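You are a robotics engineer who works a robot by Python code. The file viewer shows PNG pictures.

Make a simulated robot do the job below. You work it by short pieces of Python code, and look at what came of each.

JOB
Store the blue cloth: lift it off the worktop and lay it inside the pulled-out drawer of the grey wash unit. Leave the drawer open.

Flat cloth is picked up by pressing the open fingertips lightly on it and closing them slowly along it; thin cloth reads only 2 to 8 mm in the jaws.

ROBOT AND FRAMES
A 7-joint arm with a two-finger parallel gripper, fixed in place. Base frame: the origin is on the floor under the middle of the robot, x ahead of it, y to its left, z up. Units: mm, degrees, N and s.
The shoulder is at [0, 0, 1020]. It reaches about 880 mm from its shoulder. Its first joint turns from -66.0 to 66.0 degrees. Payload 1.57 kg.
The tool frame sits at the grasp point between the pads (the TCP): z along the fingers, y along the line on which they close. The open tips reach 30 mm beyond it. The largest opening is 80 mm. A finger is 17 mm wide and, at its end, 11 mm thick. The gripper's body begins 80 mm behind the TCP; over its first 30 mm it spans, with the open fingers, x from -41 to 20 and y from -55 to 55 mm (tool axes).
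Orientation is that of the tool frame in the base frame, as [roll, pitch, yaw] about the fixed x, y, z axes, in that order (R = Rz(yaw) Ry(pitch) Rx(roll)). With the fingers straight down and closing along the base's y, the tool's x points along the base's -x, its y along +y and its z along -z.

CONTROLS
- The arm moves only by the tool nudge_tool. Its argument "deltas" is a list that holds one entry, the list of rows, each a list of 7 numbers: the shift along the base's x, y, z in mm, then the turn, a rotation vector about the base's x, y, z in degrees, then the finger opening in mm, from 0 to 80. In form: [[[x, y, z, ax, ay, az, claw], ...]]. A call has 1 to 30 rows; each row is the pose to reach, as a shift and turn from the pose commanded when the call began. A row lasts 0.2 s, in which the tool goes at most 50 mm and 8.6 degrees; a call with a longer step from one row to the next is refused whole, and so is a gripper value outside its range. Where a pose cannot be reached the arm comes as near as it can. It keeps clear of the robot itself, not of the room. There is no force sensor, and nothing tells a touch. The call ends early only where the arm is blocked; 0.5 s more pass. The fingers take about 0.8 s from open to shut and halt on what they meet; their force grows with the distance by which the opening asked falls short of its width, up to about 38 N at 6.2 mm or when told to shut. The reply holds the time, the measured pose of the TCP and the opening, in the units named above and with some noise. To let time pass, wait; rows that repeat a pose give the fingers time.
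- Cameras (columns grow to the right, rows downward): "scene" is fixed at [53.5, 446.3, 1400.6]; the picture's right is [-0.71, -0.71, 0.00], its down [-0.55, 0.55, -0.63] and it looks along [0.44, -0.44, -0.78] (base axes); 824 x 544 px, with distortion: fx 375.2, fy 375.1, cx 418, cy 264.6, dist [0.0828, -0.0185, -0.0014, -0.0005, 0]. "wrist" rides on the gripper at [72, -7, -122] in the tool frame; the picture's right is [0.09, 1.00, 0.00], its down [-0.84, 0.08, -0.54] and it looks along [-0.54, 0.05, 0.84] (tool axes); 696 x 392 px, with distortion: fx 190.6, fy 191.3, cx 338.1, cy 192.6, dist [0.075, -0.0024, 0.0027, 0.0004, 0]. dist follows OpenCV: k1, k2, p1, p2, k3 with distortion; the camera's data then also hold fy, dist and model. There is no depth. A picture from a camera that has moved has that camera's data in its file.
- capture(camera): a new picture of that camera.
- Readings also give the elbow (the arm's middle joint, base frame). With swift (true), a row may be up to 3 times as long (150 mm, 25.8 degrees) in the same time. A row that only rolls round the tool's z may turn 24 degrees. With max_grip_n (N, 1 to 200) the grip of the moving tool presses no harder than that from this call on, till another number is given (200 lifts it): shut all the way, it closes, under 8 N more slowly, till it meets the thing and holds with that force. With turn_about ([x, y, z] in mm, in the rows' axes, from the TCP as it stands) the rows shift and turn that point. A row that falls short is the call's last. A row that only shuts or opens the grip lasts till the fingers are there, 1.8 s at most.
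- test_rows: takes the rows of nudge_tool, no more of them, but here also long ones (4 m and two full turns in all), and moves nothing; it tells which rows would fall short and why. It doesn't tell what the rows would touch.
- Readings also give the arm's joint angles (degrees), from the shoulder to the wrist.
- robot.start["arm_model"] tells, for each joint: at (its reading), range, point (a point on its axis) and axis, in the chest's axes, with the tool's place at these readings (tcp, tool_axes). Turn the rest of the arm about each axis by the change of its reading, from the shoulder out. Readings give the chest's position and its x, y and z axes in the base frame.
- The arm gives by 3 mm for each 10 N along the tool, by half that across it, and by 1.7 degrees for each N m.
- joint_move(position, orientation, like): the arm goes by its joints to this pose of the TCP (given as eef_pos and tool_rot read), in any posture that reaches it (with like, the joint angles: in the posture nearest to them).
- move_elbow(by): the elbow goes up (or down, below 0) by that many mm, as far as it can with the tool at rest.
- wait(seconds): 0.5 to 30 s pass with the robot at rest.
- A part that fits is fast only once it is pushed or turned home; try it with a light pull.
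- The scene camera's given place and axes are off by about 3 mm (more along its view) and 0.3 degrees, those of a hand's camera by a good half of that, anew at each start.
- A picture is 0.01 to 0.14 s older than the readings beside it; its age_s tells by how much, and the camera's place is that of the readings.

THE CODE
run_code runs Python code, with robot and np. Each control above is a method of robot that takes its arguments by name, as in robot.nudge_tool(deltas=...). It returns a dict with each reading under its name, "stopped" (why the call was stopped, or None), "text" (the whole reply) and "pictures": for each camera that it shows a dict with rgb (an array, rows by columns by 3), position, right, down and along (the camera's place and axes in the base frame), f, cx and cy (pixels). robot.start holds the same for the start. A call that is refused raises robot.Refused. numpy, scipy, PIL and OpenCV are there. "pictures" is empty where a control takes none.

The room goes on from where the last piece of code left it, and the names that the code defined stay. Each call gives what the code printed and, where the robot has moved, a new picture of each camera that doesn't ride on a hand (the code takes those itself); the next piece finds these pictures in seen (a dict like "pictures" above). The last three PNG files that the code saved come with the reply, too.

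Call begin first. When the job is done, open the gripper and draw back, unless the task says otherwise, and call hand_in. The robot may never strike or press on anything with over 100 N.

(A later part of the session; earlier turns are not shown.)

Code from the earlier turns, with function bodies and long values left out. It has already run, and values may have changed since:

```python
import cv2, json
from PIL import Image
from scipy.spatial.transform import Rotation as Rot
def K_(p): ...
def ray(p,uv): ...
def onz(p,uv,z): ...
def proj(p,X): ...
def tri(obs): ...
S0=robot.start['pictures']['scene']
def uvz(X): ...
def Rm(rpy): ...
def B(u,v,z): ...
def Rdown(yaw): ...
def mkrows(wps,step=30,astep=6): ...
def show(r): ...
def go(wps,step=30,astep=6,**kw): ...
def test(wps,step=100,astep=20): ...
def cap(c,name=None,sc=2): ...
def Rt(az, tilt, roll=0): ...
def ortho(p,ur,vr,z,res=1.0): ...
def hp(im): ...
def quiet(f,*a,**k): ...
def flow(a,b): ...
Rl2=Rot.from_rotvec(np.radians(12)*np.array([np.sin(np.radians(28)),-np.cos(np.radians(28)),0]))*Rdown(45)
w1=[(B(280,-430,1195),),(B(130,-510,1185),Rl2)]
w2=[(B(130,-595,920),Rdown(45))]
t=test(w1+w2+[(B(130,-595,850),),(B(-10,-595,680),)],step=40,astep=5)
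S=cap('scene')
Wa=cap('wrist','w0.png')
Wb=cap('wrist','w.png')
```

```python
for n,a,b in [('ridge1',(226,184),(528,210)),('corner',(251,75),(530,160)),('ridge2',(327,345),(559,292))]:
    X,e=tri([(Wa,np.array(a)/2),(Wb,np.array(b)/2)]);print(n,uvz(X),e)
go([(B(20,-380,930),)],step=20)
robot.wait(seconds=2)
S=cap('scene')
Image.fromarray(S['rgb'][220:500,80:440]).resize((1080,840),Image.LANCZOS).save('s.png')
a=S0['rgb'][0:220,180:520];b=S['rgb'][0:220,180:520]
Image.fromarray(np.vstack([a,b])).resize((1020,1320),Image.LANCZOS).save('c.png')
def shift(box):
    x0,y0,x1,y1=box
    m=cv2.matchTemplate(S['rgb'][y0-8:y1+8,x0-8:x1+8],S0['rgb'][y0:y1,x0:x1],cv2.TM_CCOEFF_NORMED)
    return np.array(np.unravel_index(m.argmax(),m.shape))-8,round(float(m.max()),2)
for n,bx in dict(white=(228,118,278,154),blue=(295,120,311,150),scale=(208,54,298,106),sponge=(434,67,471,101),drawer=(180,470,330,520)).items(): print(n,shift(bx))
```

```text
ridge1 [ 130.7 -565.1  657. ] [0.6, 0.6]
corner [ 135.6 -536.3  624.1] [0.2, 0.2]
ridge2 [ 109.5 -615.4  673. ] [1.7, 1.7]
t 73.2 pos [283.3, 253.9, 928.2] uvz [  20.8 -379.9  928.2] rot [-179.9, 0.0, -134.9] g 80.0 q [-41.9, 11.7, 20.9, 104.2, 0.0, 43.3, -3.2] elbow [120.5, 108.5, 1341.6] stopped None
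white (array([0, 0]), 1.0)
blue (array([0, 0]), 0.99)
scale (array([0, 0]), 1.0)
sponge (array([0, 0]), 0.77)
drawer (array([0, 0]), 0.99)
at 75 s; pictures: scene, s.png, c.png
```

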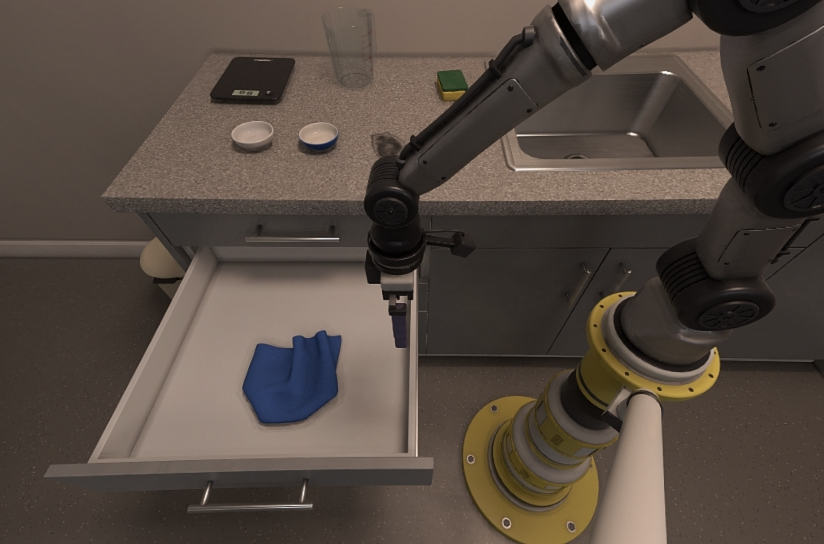

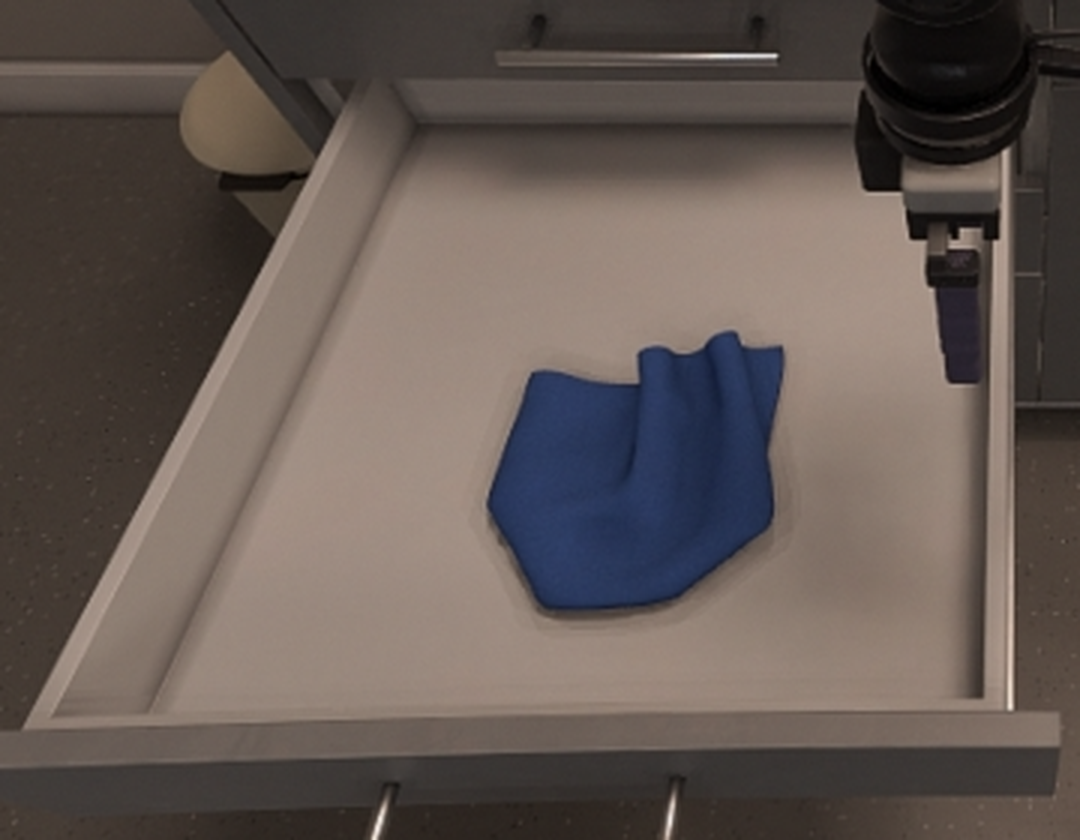

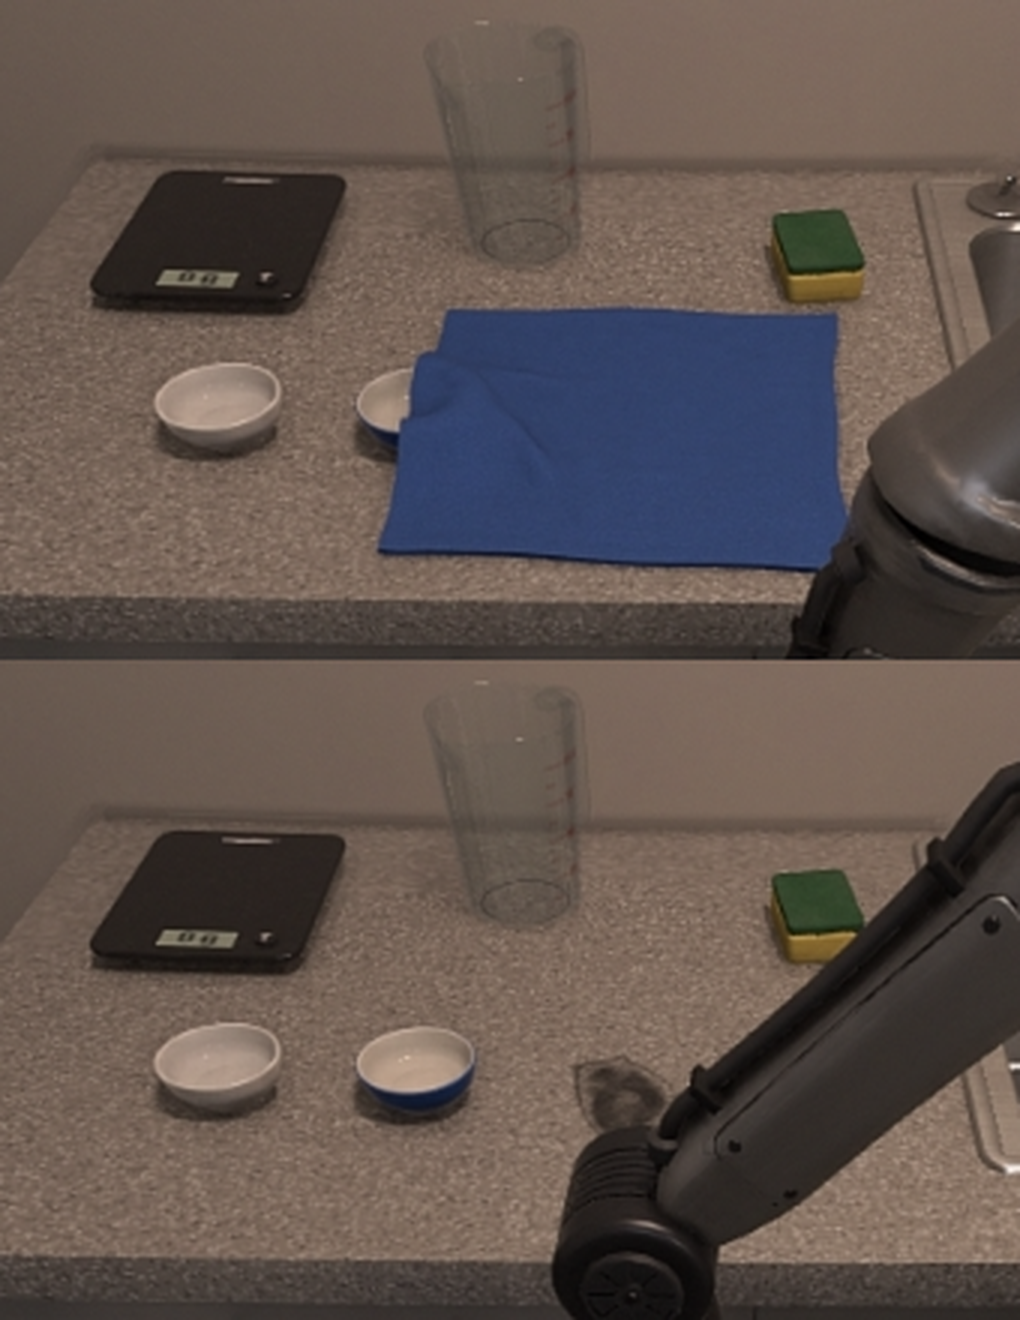

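Request:
hand_in()

```text
Handed in.
```

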